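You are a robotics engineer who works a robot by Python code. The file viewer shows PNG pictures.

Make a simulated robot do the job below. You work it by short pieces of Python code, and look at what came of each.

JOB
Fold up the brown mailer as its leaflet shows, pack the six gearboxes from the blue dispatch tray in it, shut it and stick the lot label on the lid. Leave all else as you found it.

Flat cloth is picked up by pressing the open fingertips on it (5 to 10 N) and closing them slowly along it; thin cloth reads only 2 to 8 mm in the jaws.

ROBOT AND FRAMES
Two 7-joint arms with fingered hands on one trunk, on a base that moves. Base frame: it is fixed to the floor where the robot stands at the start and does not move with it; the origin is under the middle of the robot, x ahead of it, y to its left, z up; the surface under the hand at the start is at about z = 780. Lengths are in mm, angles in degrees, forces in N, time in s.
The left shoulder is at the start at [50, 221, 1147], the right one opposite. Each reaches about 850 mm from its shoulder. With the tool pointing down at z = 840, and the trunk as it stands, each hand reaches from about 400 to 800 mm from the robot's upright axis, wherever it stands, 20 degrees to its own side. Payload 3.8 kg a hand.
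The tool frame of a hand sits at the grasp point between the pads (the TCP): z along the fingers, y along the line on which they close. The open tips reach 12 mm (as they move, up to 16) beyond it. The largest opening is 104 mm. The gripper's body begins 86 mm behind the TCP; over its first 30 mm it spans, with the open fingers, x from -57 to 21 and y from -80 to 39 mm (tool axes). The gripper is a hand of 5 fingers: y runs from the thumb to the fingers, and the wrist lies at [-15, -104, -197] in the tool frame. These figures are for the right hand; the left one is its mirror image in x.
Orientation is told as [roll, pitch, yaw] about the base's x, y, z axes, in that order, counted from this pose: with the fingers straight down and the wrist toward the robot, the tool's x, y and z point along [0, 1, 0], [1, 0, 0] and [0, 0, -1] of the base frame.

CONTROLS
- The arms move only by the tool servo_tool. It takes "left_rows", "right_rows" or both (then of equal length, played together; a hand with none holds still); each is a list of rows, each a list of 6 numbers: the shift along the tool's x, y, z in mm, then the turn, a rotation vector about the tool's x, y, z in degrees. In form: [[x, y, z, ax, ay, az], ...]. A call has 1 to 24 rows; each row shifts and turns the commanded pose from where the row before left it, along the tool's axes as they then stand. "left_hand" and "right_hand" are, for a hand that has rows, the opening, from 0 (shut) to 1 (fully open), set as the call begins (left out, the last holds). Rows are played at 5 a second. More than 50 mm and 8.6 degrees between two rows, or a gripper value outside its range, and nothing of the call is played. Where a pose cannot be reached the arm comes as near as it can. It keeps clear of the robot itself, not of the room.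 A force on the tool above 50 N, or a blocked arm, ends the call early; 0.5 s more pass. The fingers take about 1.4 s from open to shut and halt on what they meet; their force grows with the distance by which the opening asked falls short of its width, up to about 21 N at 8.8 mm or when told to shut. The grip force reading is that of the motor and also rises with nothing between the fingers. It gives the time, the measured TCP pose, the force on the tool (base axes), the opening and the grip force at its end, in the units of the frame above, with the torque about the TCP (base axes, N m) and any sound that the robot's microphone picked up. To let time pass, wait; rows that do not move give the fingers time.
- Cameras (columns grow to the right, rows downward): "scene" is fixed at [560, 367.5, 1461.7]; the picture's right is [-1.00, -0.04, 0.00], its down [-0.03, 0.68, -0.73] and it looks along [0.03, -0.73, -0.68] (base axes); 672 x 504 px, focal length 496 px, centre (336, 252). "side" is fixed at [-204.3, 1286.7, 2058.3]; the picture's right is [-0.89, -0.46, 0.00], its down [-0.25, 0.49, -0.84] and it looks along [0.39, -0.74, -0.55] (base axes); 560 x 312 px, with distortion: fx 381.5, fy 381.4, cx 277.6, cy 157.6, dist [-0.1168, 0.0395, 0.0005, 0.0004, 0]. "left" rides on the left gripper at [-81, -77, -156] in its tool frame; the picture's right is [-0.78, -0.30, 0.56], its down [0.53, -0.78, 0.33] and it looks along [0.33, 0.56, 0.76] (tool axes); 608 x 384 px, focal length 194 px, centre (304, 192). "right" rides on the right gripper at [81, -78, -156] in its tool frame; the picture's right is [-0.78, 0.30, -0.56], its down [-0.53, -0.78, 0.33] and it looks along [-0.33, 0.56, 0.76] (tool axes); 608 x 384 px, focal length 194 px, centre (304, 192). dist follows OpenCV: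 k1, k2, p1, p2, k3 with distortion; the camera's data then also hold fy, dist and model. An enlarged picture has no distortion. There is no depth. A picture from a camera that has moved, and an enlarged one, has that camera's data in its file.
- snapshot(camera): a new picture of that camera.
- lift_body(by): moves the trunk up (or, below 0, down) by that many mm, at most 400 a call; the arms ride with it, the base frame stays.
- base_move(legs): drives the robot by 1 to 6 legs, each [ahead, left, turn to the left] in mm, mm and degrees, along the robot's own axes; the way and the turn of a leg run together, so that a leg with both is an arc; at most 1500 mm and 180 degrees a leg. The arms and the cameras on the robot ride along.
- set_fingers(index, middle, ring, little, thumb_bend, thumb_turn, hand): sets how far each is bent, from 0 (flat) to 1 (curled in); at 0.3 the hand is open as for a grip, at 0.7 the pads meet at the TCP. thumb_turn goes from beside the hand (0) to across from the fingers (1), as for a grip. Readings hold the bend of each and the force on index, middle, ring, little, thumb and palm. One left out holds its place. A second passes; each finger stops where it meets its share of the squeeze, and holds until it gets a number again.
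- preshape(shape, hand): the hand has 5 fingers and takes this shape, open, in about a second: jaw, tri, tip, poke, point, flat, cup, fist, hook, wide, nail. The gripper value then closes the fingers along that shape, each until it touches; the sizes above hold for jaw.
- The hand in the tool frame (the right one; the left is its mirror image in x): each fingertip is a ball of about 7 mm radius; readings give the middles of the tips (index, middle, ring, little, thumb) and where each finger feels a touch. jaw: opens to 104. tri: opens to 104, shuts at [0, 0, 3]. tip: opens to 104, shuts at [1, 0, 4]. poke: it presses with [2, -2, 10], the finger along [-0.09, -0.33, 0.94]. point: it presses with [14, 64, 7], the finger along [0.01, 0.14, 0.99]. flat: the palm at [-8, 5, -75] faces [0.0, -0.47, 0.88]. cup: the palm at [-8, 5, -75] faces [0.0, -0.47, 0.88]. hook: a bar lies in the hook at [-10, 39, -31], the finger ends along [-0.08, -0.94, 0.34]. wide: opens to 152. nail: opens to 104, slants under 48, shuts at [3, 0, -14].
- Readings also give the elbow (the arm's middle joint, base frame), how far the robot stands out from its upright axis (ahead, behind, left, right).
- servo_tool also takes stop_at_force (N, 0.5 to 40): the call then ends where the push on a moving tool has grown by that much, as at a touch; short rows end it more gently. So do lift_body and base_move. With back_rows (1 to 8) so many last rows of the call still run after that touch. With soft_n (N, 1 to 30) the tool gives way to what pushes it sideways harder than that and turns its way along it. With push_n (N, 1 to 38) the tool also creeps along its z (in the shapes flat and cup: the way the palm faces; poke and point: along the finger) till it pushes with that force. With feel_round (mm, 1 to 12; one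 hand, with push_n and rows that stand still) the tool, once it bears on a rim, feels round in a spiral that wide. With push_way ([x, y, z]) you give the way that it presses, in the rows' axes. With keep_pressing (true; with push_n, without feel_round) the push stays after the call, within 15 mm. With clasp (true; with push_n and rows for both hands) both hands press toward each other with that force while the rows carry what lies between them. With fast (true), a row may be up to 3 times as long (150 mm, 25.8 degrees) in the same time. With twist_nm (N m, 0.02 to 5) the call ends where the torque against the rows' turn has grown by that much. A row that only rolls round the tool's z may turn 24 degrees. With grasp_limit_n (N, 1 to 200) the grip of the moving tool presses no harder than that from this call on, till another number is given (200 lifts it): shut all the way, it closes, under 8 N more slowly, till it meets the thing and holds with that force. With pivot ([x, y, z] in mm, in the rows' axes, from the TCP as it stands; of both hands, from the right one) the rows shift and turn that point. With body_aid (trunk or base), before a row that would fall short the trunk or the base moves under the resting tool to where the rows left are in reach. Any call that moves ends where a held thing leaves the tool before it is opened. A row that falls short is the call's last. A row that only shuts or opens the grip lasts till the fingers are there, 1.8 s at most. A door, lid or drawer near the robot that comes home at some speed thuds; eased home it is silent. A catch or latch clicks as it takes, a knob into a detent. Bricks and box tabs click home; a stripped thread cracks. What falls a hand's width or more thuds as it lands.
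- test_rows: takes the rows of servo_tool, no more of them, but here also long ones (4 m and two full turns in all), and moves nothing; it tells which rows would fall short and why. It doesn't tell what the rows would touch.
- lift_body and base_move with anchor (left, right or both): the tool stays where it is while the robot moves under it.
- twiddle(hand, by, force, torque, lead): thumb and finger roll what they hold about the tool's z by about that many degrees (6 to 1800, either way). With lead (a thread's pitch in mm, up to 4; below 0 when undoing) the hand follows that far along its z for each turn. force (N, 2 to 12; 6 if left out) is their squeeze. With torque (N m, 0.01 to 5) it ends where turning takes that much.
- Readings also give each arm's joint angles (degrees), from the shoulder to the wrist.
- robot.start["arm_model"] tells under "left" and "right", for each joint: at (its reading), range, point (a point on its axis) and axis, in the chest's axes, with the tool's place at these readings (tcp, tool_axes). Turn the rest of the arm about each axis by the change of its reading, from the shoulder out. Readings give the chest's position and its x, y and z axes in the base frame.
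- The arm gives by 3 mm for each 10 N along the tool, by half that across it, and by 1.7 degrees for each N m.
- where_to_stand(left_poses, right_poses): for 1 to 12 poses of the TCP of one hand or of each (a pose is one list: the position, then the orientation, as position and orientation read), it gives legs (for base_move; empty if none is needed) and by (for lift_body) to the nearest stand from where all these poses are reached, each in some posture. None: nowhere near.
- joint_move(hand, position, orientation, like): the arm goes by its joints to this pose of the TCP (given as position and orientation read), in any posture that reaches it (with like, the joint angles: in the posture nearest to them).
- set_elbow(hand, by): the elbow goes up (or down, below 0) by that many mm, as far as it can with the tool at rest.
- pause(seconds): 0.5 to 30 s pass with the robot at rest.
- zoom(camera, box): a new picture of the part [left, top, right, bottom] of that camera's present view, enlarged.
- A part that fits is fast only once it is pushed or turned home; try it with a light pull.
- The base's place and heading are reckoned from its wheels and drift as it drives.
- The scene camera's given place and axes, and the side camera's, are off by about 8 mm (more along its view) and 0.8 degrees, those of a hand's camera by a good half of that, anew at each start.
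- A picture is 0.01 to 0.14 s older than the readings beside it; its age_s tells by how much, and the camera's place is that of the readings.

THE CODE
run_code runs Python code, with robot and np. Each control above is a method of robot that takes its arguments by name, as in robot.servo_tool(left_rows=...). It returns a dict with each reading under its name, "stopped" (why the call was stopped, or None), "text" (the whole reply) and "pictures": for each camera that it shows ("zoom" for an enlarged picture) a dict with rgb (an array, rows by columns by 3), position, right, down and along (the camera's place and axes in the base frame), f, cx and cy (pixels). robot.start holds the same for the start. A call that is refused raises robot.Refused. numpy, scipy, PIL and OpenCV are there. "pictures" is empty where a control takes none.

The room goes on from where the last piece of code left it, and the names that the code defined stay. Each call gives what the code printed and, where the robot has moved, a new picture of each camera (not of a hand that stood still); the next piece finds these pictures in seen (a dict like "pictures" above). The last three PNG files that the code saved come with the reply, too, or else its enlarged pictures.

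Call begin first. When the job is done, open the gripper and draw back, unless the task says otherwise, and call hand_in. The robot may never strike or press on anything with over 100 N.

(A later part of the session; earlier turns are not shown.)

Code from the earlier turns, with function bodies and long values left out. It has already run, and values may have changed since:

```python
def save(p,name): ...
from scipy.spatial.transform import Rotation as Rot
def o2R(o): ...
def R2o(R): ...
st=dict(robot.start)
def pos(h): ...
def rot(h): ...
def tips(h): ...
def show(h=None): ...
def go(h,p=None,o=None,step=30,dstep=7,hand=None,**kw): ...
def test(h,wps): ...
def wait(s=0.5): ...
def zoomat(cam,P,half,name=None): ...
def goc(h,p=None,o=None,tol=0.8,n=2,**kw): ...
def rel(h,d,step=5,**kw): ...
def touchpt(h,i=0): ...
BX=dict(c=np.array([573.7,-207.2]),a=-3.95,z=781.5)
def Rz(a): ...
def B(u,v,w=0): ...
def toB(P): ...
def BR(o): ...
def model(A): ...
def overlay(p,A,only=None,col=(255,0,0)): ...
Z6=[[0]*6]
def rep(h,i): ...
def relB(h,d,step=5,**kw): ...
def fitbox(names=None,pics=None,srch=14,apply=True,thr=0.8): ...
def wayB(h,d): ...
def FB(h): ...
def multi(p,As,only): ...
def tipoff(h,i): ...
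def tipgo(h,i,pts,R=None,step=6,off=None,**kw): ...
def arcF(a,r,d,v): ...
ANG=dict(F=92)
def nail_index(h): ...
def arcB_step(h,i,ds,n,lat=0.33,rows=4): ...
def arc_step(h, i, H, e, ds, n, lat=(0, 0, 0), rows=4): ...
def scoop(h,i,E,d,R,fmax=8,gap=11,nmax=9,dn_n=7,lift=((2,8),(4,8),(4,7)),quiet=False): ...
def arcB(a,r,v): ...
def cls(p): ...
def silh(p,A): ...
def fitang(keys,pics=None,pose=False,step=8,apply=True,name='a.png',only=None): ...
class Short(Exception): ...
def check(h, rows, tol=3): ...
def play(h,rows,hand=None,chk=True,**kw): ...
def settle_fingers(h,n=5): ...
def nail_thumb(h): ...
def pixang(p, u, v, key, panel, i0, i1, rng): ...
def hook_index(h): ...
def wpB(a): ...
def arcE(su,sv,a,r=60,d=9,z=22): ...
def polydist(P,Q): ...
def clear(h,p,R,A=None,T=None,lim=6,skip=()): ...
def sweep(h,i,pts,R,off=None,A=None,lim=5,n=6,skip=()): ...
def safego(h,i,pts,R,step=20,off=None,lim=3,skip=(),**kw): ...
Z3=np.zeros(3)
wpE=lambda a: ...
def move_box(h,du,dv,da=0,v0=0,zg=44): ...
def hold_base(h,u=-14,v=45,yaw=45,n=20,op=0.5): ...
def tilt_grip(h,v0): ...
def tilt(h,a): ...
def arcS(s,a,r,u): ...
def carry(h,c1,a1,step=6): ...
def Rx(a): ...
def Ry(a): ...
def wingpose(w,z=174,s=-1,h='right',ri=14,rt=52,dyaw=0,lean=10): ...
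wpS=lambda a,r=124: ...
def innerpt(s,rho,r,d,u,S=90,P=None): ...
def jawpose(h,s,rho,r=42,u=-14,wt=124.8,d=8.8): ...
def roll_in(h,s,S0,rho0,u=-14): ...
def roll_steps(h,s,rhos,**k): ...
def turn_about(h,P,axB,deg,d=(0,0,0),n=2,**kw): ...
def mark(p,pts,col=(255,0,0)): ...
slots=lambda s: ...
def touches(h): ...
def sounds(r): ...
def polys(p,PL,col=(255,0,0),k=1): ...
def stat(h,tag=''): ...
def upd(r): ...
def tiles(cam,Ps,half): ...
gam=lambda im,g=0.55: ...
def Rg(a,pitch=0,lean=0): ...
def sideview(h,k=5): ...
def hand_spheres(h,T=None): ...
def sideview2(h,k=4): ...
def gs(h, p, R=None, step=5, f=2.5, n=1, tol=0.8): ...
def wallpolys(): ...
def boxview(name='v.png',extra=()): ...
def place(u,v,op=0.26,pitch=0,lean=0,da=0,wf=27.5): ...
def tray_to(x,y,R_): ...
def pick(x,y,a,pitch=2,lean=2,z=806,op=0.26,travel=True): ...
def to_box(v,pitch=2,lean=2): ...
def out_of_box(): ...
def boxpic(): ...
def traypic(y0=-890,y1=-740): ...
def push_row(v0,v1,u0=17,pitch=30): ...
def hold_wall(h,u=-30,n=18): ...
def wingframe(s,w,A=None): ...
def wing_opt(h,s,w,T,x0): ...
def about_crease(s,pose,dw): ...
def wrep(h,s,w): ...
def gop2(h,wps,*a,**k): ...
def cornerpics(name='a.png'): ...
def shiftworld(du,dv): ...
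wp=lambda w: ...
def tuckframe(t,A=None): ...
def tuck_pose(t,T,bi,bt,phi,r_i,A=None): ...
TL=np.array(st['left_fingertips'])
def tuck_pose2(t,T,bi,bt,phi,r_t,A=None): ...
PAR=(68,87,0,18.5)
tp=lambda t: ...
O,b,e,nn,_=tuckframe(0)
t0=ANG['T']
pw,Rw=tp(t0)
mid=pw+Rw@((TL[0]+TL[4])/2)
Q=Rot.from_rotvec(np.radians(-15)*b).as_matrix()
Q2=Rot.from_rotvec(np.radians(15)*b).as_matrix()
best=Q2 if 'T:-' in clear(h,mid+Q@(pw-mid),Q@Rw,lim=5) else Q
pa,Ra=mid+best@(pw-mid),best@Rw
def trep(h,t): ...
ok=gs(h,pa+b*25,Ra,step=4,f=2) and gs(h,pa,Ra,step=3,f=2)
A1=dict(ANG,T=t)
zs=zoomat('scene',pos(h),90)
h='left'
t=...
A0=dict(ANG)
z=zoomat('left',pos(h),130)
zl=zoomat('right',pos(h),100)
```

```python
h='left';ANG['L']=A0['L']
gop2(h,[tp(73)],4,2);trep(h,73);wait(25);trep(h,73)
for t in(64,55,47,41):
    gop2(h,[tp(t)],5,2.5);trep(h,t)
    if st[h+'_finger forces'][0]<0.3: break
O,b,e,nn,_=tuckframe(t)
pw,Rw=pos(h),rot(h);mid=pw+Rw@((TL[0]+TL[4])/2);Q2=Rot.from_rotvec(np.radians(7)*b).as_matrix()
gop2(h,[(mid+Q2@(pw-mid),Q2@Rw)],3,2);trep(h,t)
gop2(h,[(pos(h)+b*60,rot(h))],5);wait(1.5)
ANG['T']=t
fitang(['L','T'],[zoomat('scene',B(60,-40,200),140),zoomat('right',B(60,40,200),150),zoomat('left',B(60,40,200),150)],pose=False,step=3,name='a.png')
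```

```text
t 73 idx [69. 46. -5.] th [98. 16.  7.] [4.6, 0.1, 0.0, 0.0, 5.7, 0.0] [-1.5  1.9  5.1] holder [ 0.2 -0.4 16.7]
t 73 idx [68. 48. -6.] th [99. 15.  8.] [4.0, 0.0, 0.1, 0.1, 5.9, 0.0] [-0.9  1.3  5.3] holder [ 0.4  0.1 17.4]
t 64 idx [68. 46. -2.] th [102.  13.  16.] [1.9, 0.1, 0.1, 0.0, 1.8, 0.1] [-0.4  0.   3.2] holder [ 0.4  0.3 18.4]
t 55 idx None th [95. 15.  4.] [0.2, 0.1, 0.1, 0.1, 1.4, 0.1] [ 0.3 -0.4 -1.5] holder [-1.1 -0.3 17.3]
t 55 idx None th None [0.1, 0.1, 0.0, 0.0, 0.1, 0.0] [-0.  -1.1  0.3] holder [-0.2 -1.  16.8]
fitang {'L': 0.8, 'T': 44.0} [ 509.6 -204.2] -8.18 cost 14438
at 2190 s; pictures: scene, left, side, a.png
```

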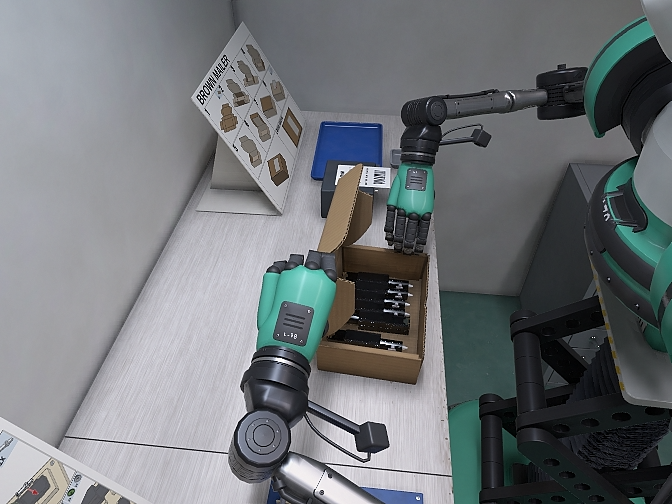

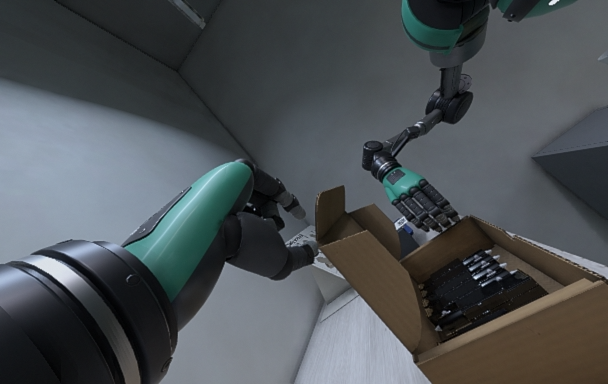

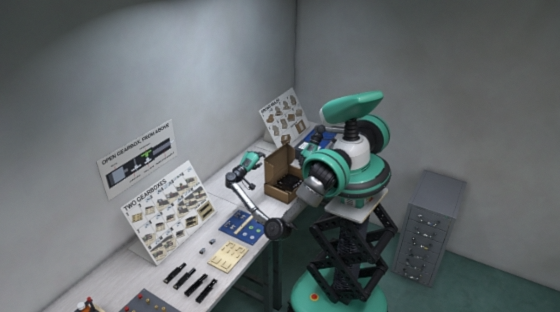

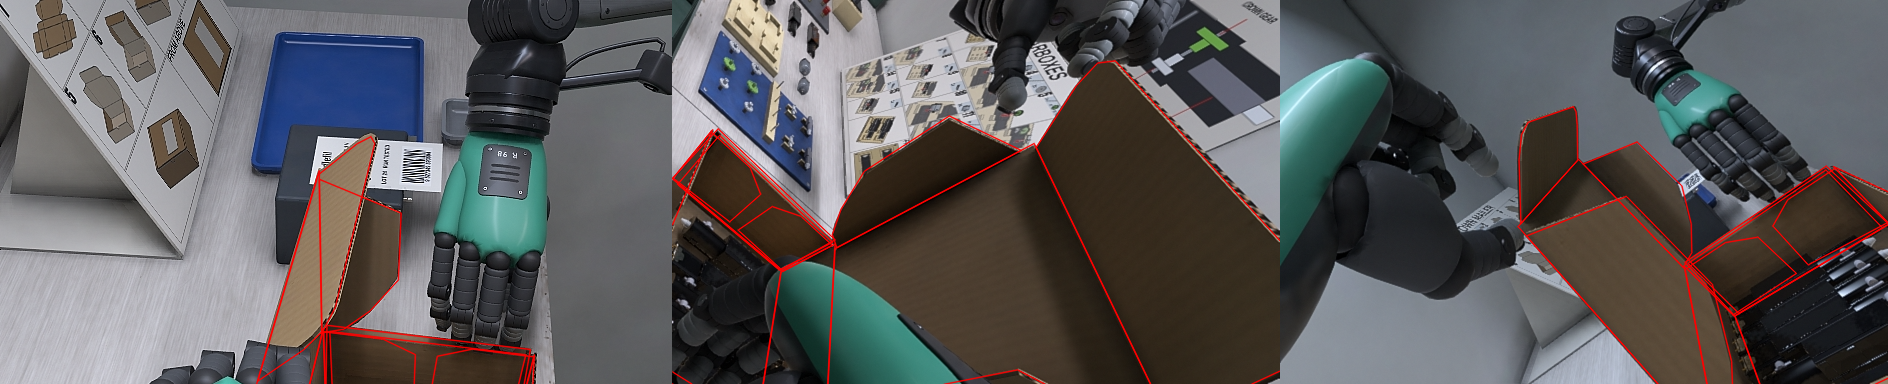

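```python
h='left'
relB(h,[0,25,15],10);play(h,Z6*4,hand=0.85);wait(0.6);TO=np.array(st['left_fingertips']);print(TO)
def ballpt(t,v=62,al0=38,t0=44,A=None):
    O,b,e,nn,A=tuckframe(t,A);al=np.radians(max(0,al0-(t-t0)));r=58+7*np.sin(al)-7*np.radians(max(0,t-t0-al0))
    return O+b*v+e*r-nn*(1.5+7*np.cos(al))
for name,R_ in [('t55',tp(55)[1]),('t70',tp(70)[1]),('t85',tp(85)[1]),('p35',Rz(BX['a'])@Ry(-35)@o2R([0,-35,-90])),('p45',Rz(BX['a'])@Ry(-40)@o2R([0,-45,-90]))]:
    print(name,R2o(R_))
    for t in(44,70,95,126): print('   ',t,toB(ballpt(t)),clear(h,ballpt(t)-R_@TO[0],R_,dict(ANG,T=t),lim=6))
    print(test(h,[(ballpt(t)+[0,0,dz]-R_@TO[0],R_) for t,dz in((44,25),(90,0),(126,0))]).split('\n')[0])
```

```text
[[  0.2  50.8   4.9]
 [  9.3  -3.9 -45.9]
 [ 24.4  -7.  -56.4]
 [ 35.7  -9.1 -62.1]
 [  0.  -52.8   2.6]]
t55 [  37.7  -55.5 -129.6]
    44 [ 46.   62.  266.5] thumb_tip/L:1 index_tip/T:-0 middle/T:5 thumb_tip/Wl:-0
    70 [ 30.7  62.  245.3] index_tip/T:-0 middle/T:2 thumb_tip/Wl:2
    95 [ 26.2  62.  220.8] index_tip/T:-0 middle/T:-1 ring/T:4 middle/Wl:6 thumb_tip/Wl:2
    126 [ 35.  62. 193.] index_tip/T:-0 middle/T:-4 ring/T:6 middle/Wl:-8 ring/Wl:-0 thumb_tip/Wl:1
every row is in reach
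t70 [  56.2  -46.  -144.1]
    44 [ 46.   62.  266.5] index_tip/T:-0
    70 [ 30.7  62.  245.3] thumb_tip/L:-1 index_tip/T:-0 middle/T:3 thumb_tip/Wl:-1
    95 [ 26.2  62.  220.8] thumb_tip/L:0 index_tip/T:-0 middle/T:-0 thumb_tip/Wl:-0
    126 [ 35.  62. 193.] thumb_tip/L:1 index_tip/T:-0 middle/T:-3 ring/T:3 index/Wl:5 middle/Wl:-8 ring/Wl:0 thumb_tip/Wl:1
every row is in reach
t85 [  68.8  -34.5 -152.3]
    44 [ 46.   62.  266.5] index/T:5 index_tip/T:-0
    70 [ 30.7  62.  245.3] index_tip/T:-0
    95 [ 26.2  62.  220.8] thumb_tip/L:6 index_tip/T:-0 middle/T:2 thumb_tip/Wl:6
    126 [ 35.  62. 193.] index_tip/T:-0 middle/T:-2 ring/T:4 index/Wl:3 middle/Wl:-8 ring/Wl:1
every row is in reach
p35 [  40.5  -28.  -120.1]
    44 [ 46.   62.  266.5] index_tip/T:-0
    70 [ 30.7  62.  245.3] index_tip/T:-0
    95 [ 26.2  62.  220.8] index_tip/T:-0
    126 [ 35.  62. 193.] index_tip/T:-0 middle/Wl:4
every row is in reach
p45 [  49.9  -32.8 -130.9]
    44 [ 46.   62.  266.5] index_tip/T:-0
    70 [ 30.7  62.  245.3] index_tip/T:-0
    95 [ 26.2  62.  220.8] index_tip/T:-0
    126 [ 35.  62. 193.] index_tip/T:-0 middle/T:6 middle/Wl:-1
every row is in reach
at 2193 s; pictures: scene, left, side
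```

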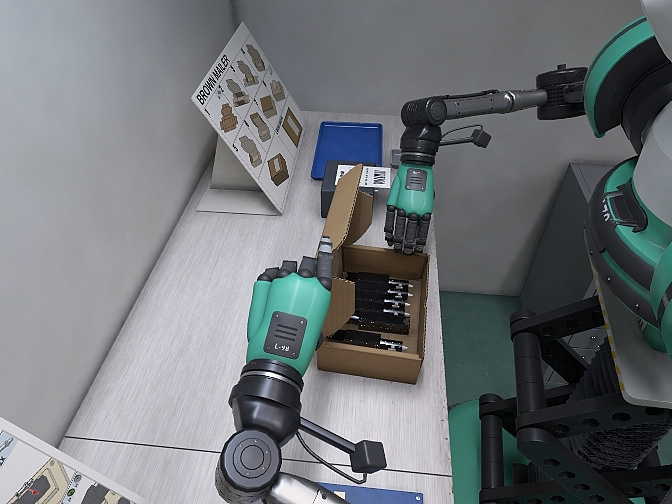

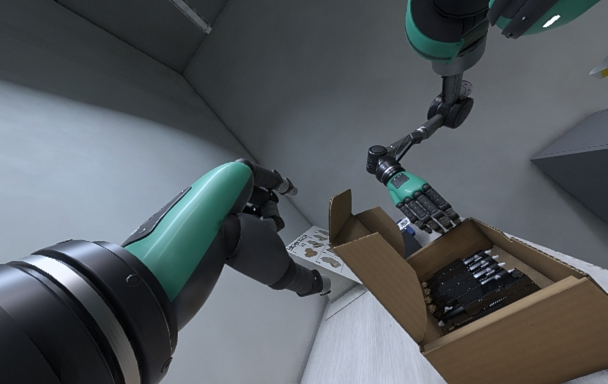

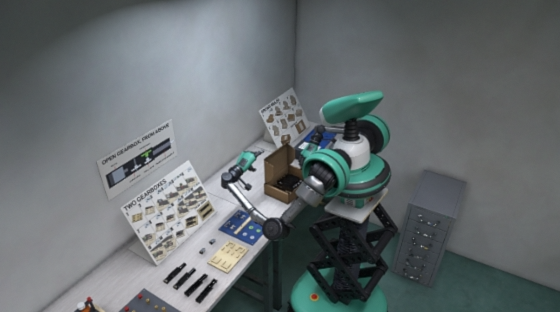

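```python
h='left';R5=Rz(BX['a'])@Ry(-35)@o2R([0,-35,-90]);off=TO[0]
P0=ballpt(44,68)
safego(h,0,[tuple(toB(P0)+[0,70,35]),tuple(toB(P0)+[0,0,25])],R5,12,off)
goc(h,P0+[0,0,12]-R5@off,R5,n=2,step=5)
rel(h,[0,0,-15],1,stop_at_force=1.5);print(toB(tips(h)[0]),toB(P0));trep(h,44);q=touchpt(h,0);print(None if q is None else toB(q)-toB(tips(h)[0]))
save(np.hstack([overlay(zoomat('left',P0,60),ANG),zoomat('right',P0,60)['rgb']]),'a.png');save(zoomat('scene',P0,56),'b.png')
```

```text
[ 46.3  68.3 263.7] [ 46.   68.  266.5]
t 44 idx [68. 58. -0.] th None [1.2, 0.0, 0.0, 0.0, 0.0, 0.1] [-0.3 -0.7  1.1] holder [ 0.1  0.8 18. ]
[-2.3 -0.5 -5.2]
at 2202 s; pictures: scene, left, side, a.png, b.png
```

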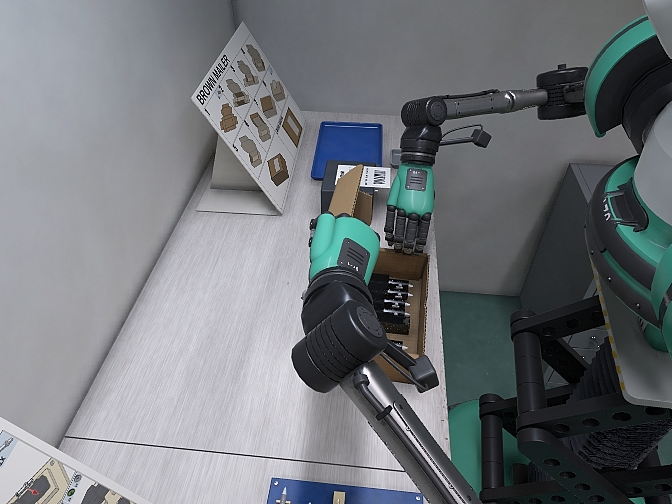

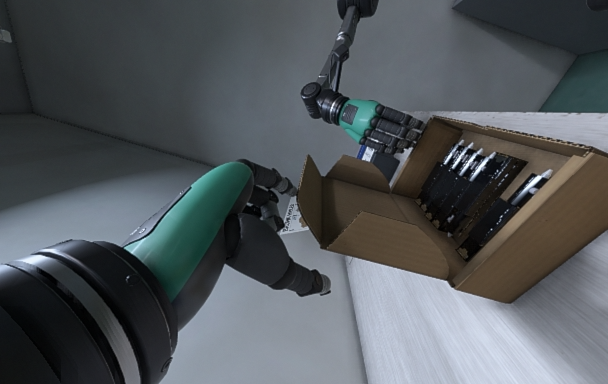

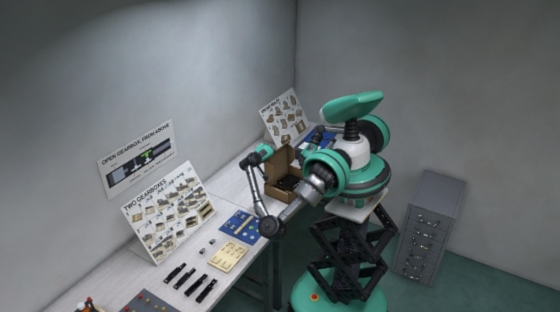

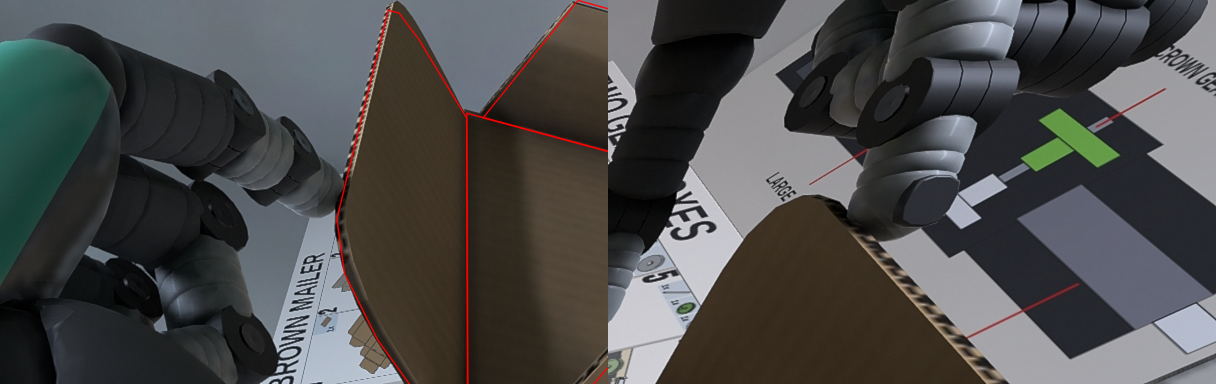

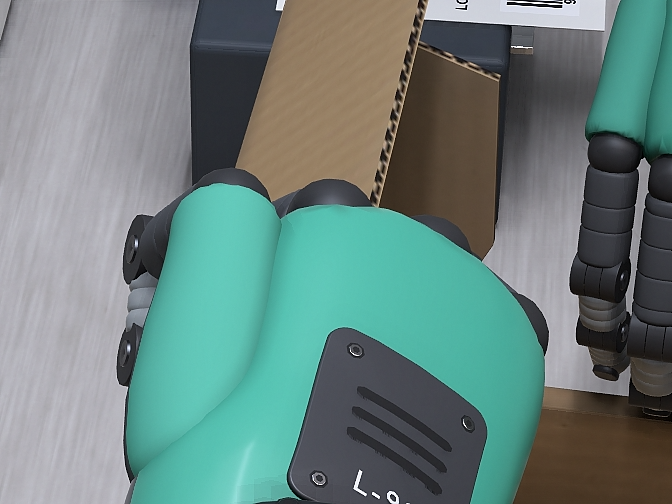

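```python
h='left'
for t in(54,64,74,84,94,104):
    gop2(h,[(ballpt(t,68,al0=28)-R5@off,R5)],3);trep(h,t)
    if st['stopped'] or max(st[h+'_finger forces'])>14 or st[h+'_finger forces'][0]<1: break
A0=dict(ANG);ANG['T']=t-3
fitang(['L','T'],[zoomat('scene',B(60,-40,200),140),zoomat('right',B(60,40,200),150),zoomat('left',B(60,40,200),150)],pose=False,step=3,name='a.png')
save(np.hstack([zoomat('left',tips(h)[0],70)['rgb'],zoomat('right',tips(h)[0],70)['rgb']]),'b.png')
```

```text
t 54 idx [67. 61. -3.] th None [1.5, 0.0, 0.1, 0.0, 0.0, 0.0] [0.5 0.4 0.6] holder [-0.6  1.1 18.9]
t 64 idx [70. 60. -2.] th None [1.6, 0.1, 0.1, 0.0, 0.0, 0.0] [-0.1  0.5  2.2] holder [ 1.2  0.2 17.9]
t 74 idx [68. 58. -5.] th None [2.1, 0.0, 0.0, 0.0, 0.0, 0.1] [ 0.3 -1.2  3.1] holder [-0.7  0.2 18.4]
t 84 idx [67. 60. -5.] th None [4.2, 0.0, 0.0, 0.0, 0.0, 0.1] [-0.8  0.2  4.8] holder [ 0.8  1.1 18.5]
t 94 idx [67. 56. -5.] th None [4.9, 0.1, 0.0, 0.0, 0.0, 0.0] [-0.6 -1.2  4.7] holder [ 0.3  0.7 18.7]
t 104 idx [69. 55. -6.] th None [4.8, 0.1, 0.0, 0.0, 0.0, 0.1] [-0.7 -1.9  5. ] holder [ 1.   0.  17.6]
fitang {'L': 6.8, 'T': 95.0} [ 509.6 -204.2] -8.18 cost 14802
at 2209 s; pictures: scene, left, side, a.png, b.png
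```

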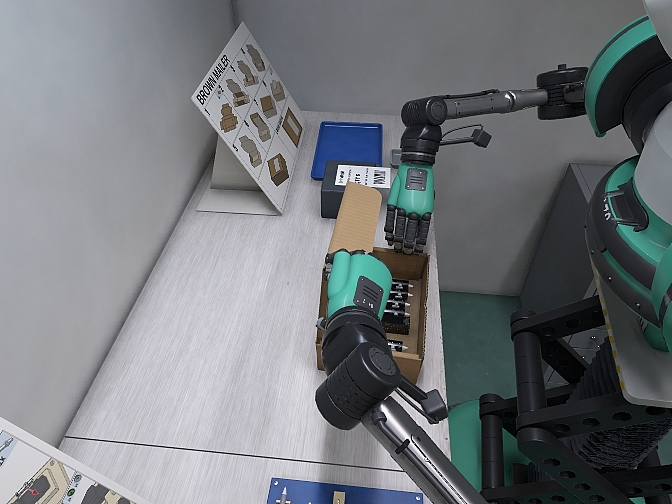

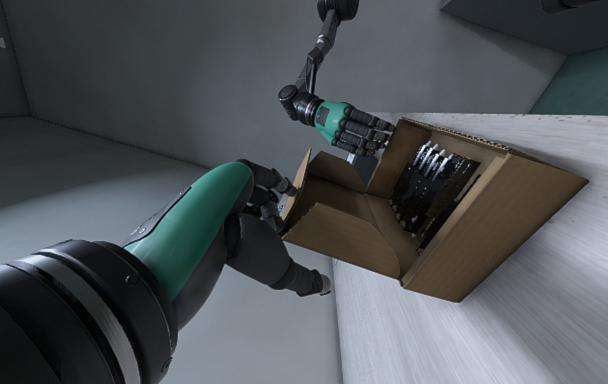

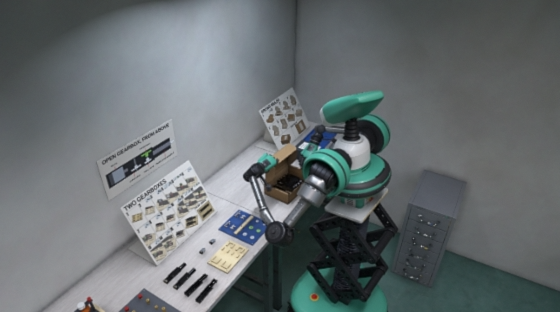

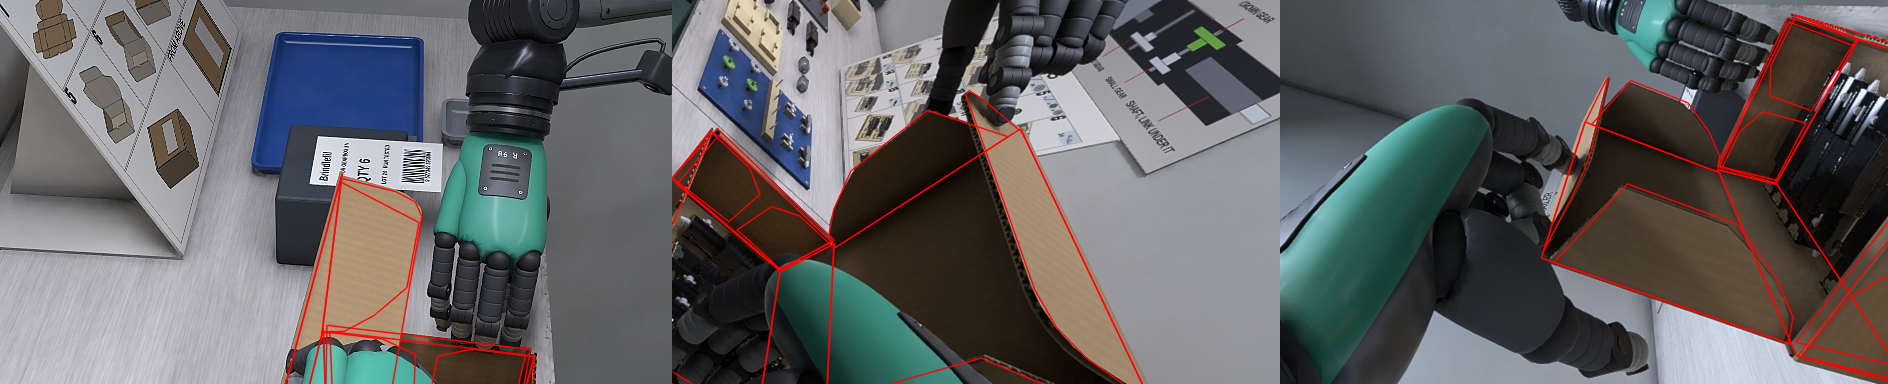

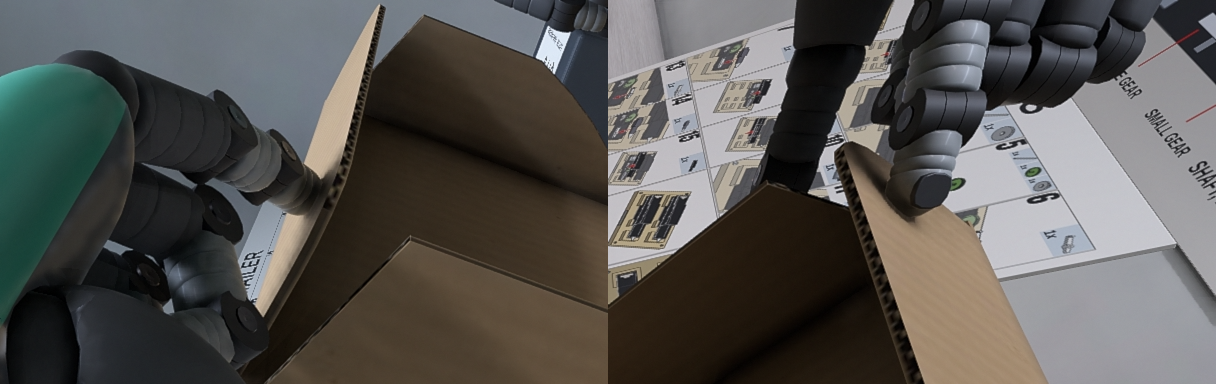

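```python
h='left'
O,b,e,nn,_=tuckframe(95);I=tips(h)[0];r0=(I-O)@e;d0=(I-O)@nn;print(r0,d0)
def ball2(t):
    O,b,e,nn,_=tuckframe(t);return O+b*68+e*(r0-7*np.radians(t-95))+nn*d0
for t in(105,115,125):
    print(clear(h,ball2(t)-R5@off,R5,dict(ANG,T=t),lim=4))
    gop2(h,[(ball2(t)-R5@off,R5)],3);trep(h,t)
    if st['stopped'] or max(st[h+'_finger forces'])>14 or st[h+'_finger forces'][0]<1: break
ANG['T']=t
def fitLT(name='a.png',keys=('L','T')): return fitang(list(keys),[zoomat('scene',B(50,-40,190),140),zoomat('right',B(50,40,190),150),zoomat('left',B(50,40,190),150)],pose=False,step=3,name=name)
fitLT()
save(np.hstack([zoomat('left',tips(h)[0],70)['rgb'],zoomat('right',tips(h)[0],70)['rgb']]),'b.png')
```

```text
39.449858856655275 -4.177523737444803
index_tip/T:-4
t 105 idx [68. 38.  3.] th None [4.7, 0.0, 0.0, 0.0, 0.0, 0.1] [-0.8 -1.2  4.5] holder [ 0.5  1.4 17.3]
index_tip/T:-4
t 115 idx [68. 39. -4.] th None [4.8, 0.1, 0.0, 0.0, 0.0, 0.1] [-1.3 -1.7  4.4] holder [ 1.3  0.2 18.8]
index_tip/T:-4
t 125 idx [68. 34. -2.] th None [5.4, 0.1, 0.0, 0.0, 0.0, 0.0] [-1.8 -1.7  4.7] holder [-0.1  0.1 18.4]
fitang {'L': 5.3, 'T': 122.8} [ 509.6 -204.2] -8.18 cost 14876
at 2212 s; pictures: scene, left, side, a.png, b.png
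```

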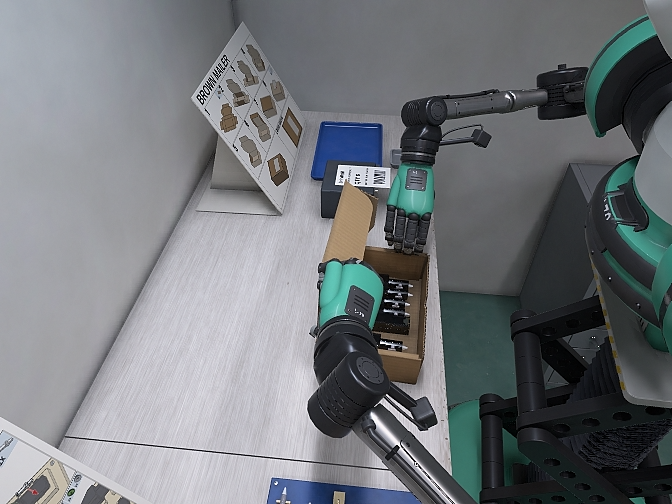

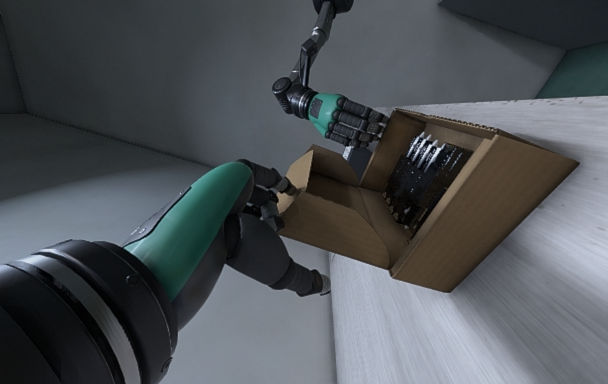

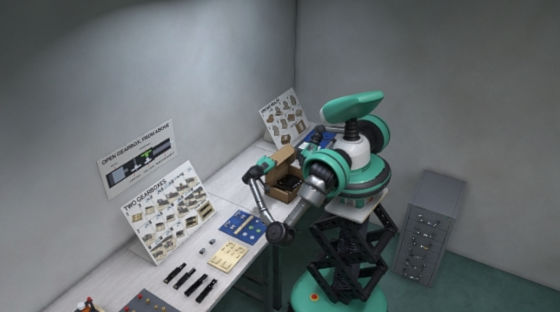

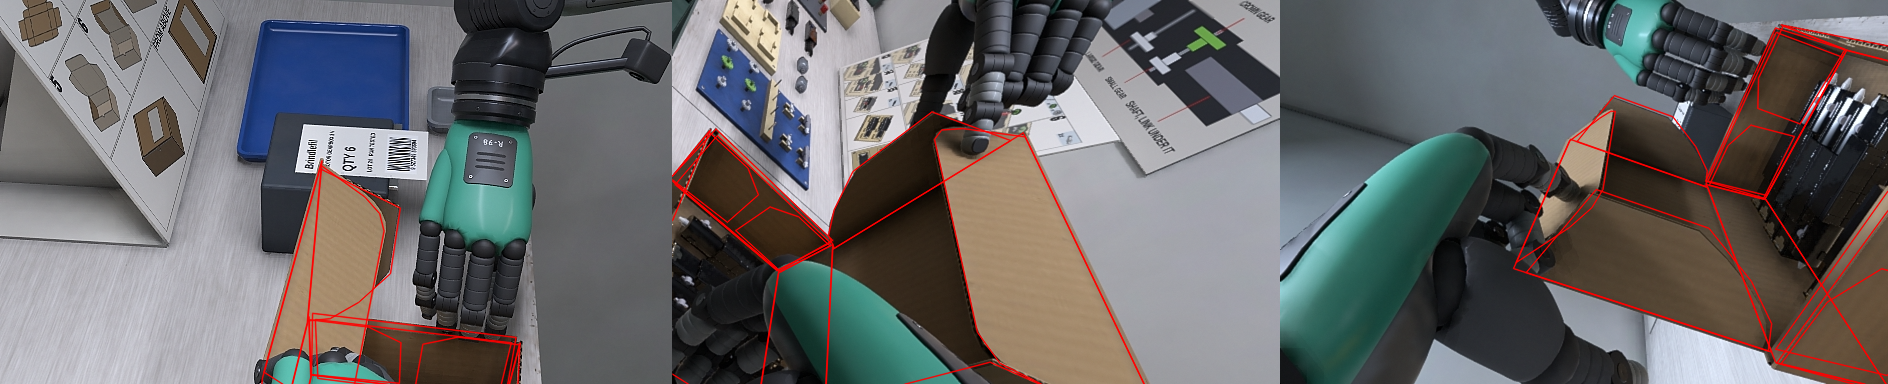

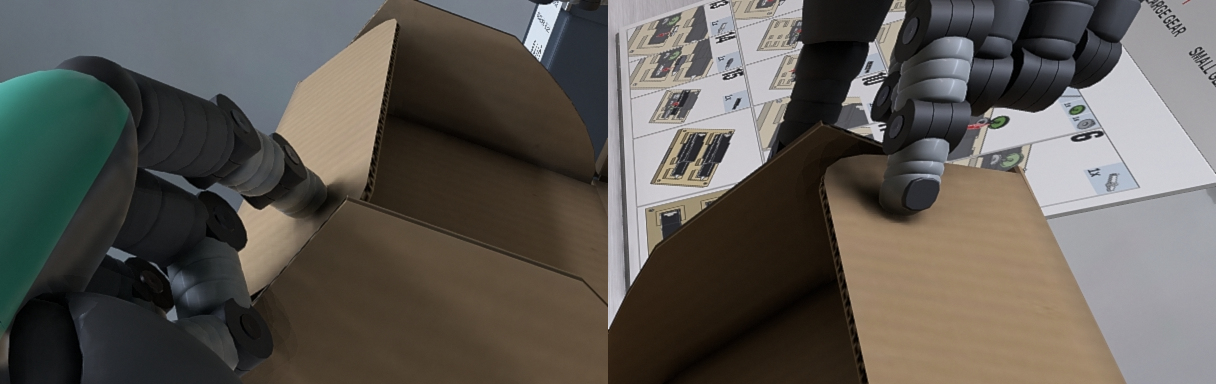

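```python
h='left'
for k in range(3): wait(7);trep(h,123)
for t in(112,102,92,80):
    gop2(h,[(ball2(t)-R5@off,R5)],3);trep(h,t)
relB(h,[0,10,25],8);wait(3);ANG['T']=97
fitLT(keys=('L','T','Wl','Wr'))
```

```text
t 123 idx [68. 39.  2.] th None [3.8, 0.1, 0.1, 0.0, 0.0, 0.1] [-0.8 -1.   4.6] holder [ 0.5  0.5 18.1]
t 123 idx [69. 40.  2.] th None [3.1, 0.0, 0.1, 0.1, 0.0, 0.1] [-0.6 -0.2  3.6] holder [ 0.4  0.4 18.2]
t 123 idx [69. 40.  3.] th None [2.5, 0.0, 0.1, 0.1, 0.1, 0.0] [-0.6 -0.   3.4] holder [ 0.2  0.4 18. ]
t 112 idx [68. 38.  1.] th None [1.0, 0.1, 0.1, 0.0, 0.0, 0.1] [0.  0.5 1.7] holder [ 0.6  1.1 18.9]
t 102 idx [66. 38. -0.] th None [0.3, 0.0, 0.0, 0.0, 0.0, 0.1] [-0.1  0.1  0.3] holder [-1.3  0.3 18.9]
t 92 idx None th None [0.1, 0.0, 0.1, 0.1, 0.1, 0.0] [-0.4  0.   0.1] holder [-1.   1.1 19.3]
t 80 idx None th None [0.1, 0.0, 0.1, 0.0, 0.0, 0.0] [0.8 0.5 0.2] holder [-0.2 -0.3 18.3]
fitang {'L': 1.6, 'T': 99.6, 'Wl': 98.9, 'Wr': 99.7} [ 509.6 -204.2] -8.18 cost 15912
at 2242 s; pictures: scene, left, side, a.png
```

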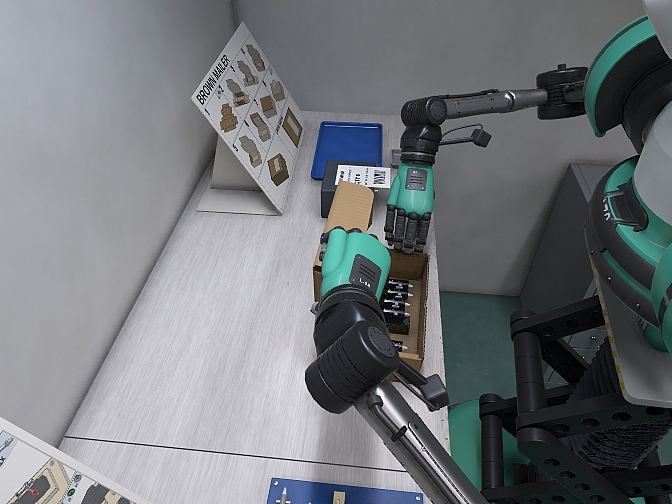

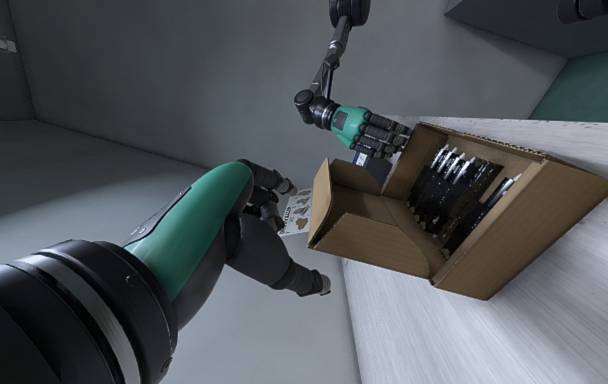

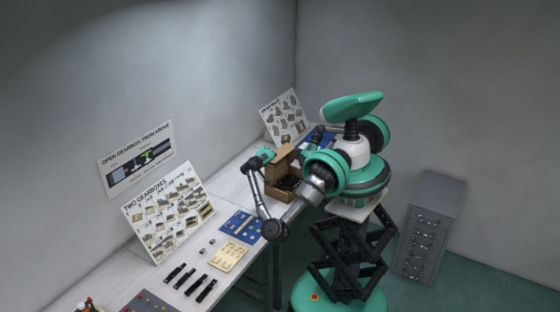

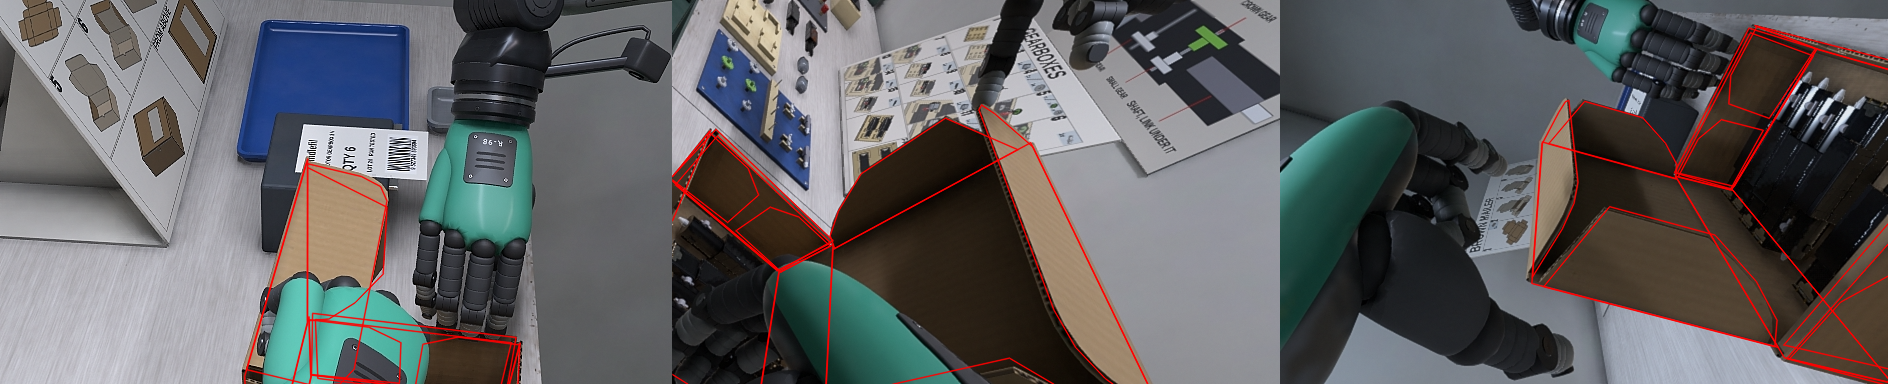

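```python
h='right';rel(h,[0,0,8],2);relB(h,[-5,-10,30],10);safego(h,0,[(-45,-215,110)],BR([0,-10,85]),20,Z3)
h='left';play(h,Z6*3,hand=0.55);wait(0.5);TC=np.array(st['left_fingertips']);mC=(TC[0]+TC[4])/2
ANG.update(Wl=97,Wr=95)
def lidframe(A=None):
    P=model(ANG if A is None else A)['L'];O=(P[0]+P[3])/2;e=P[1]-P[0];e/=np.linalg.norm(e);b=(P[3]-P[0])/np.linalg.norm(P[3]-P[0]);return O,b,e,np.cross(b,e)
def lidpt(phi,r,d,v=5):
    O,b,e,no=lidframe(dict(ANG,L=180-phi-ANG['B']));return O+b*v+e*r+no*d
print(np.round(lidframe()[3],2),toB(lidpt(90,135,10)))
RC=BR([0,0,-90])
safego(h,0,[(40,150,290),(105,60,275),(110,5,250)],RC,20,mC)
phi0=180-ANG['B']-ANG['L']
goc(h,lidpt(phi0,137,24)-RC@mC,RC,n=1,step=10);print(clear(h,pos(h),rot(h),lim=12),phi0)
fitLT(keys=('B','L','T','Wl','Wr'))
save(np.hstack([overlay(zoomat('right',B(20,0,100),170),ANG),overlay(zoomat('left',B(0,0,100),170),ANG)]),'b.png')
```

```text
[ 1.  -0.1 -0. ] [ 89.6   5.  201.5]
 90.575
fitang {'B': 87.9, 'L': 1.4, 'T': 98.9, 'Wl': 101.1, 'Wr': 82.5} [ 509.6 -204.2] -8.18 cost 22366
at 2255 s; pictures: scene, right, left, side, a.png, b.png
```

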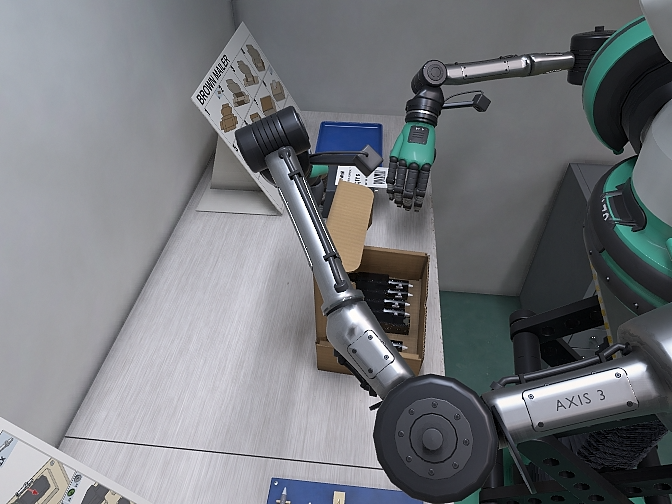

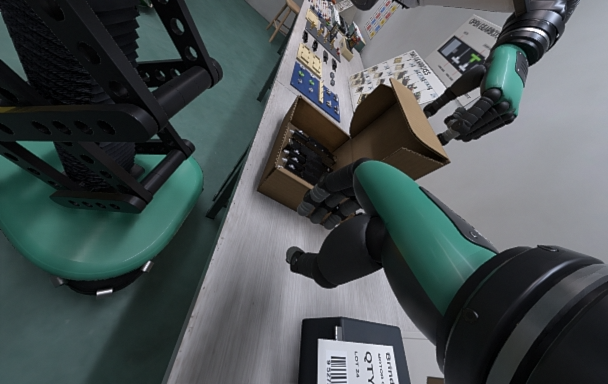

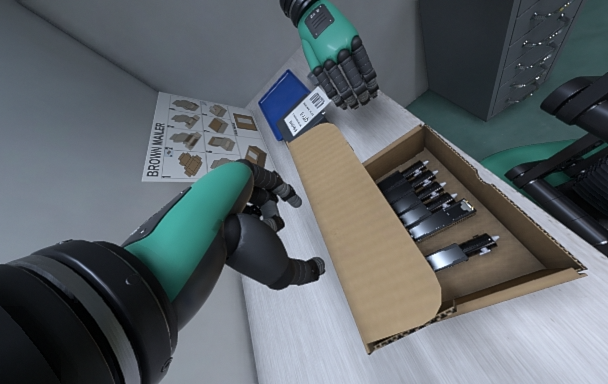

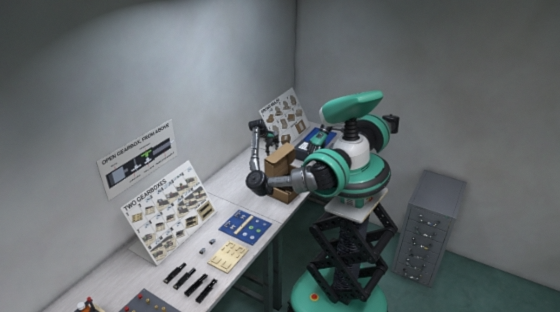

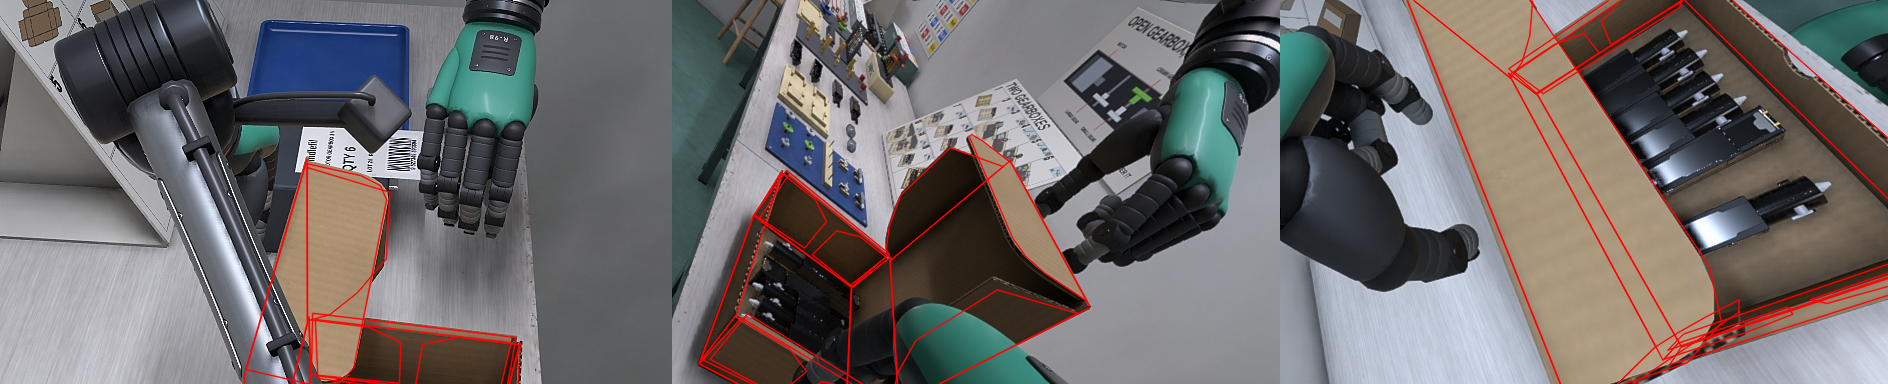

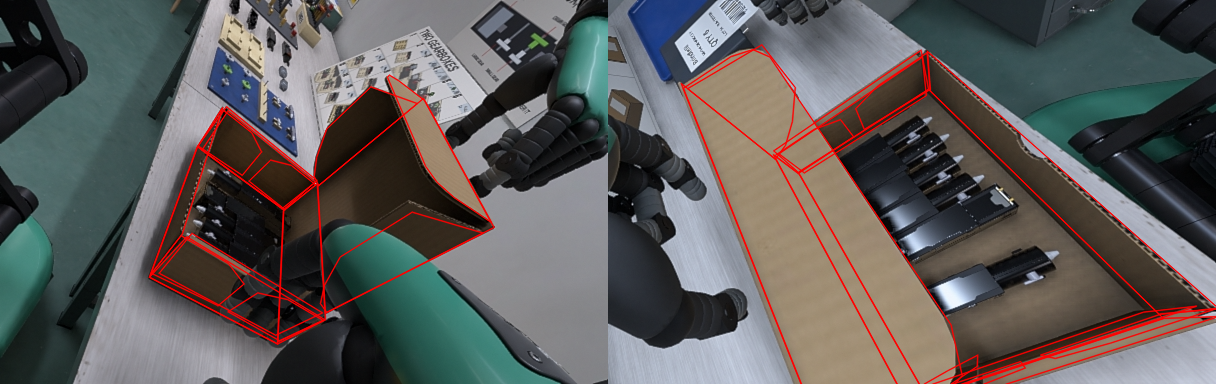

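```python
ANG.update(Wl=97,Wr=94)
safego('right',0,[(0,-215,125),(75,-205,115)],BR([0,0,90]),20,Z3)
h='left'
def lrep(phi): print('phi',phi,st['left_finger forces'],np.round(FB('left'),1),toB(tips('left'))[[0,4]].round(0).tolist())
def lidgo(phi,r,d=9.3):
    r_=gop2('left',[(lidpt(phi,r,d)-RC@mC,RC)],4,stop_at_force=6);lrep(phi);ANG['L']=180-phi-ANG['B'];return not r_['stopped']
for phi,r in((90,137),(82,135),(74,133),(66,131),(58,130)):
    if not lidgo(phi,r): break
def closepics():
    a=[overlay(zoomat('right',B(0,-20,90),150),ANG),overlay(zoomat('left',B(-10,20,80),170),ANG)]
    c=[zoomat('right',B(40,-105,80),70)['rgb'],overlay(zoomat('scene',B(0,0,80),140),ANG)[60:444,32:640]]
    save(np.vstack([np.hstack(a),np.hstack(c)]),'a.png')
closepics()
```

```text
gop right err 4.0 None
phi 90 [0.2, 0.1, 0.0, 0.0, 0.0, 0.0] [-0.3 -0.2  0.1] [[90.0, -33.0, 202.0], [89.0, 39.0, 203.0]]
phi 82 [0.7, 0.0, 0.0, 0.1, 0.4, 0.1] [ 0.3 -0.1  0.3] [[69.0, -23.0, 199.0], [70.0, 36.0, 199.0]]
phi 74 [0.8, 0.0, 0.0, 0.1, 0.5, 0.1] [ 1.8  0.5 -0.2] [[50.0, -30.0, 199.0], [49.0, 39.0, 199.0]]
phi 66 [1.2, 0.0, 0.0, 0.1, 0.8, 0.1] [1.3 1.  1.6] [[36.0, -32.0, 187.0], [37.0, 39.0, 188.0]]
phi 58 [1.8, 0.0, 0.0, 0.0, 0.3, 0.0] [ 1.4 -0.6  2. ] [[18.0, -29.0, 183.0], [18.0, 41.0, 184.0]]
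at 2264 s; pictures: scene, right, left, side, a.png
```

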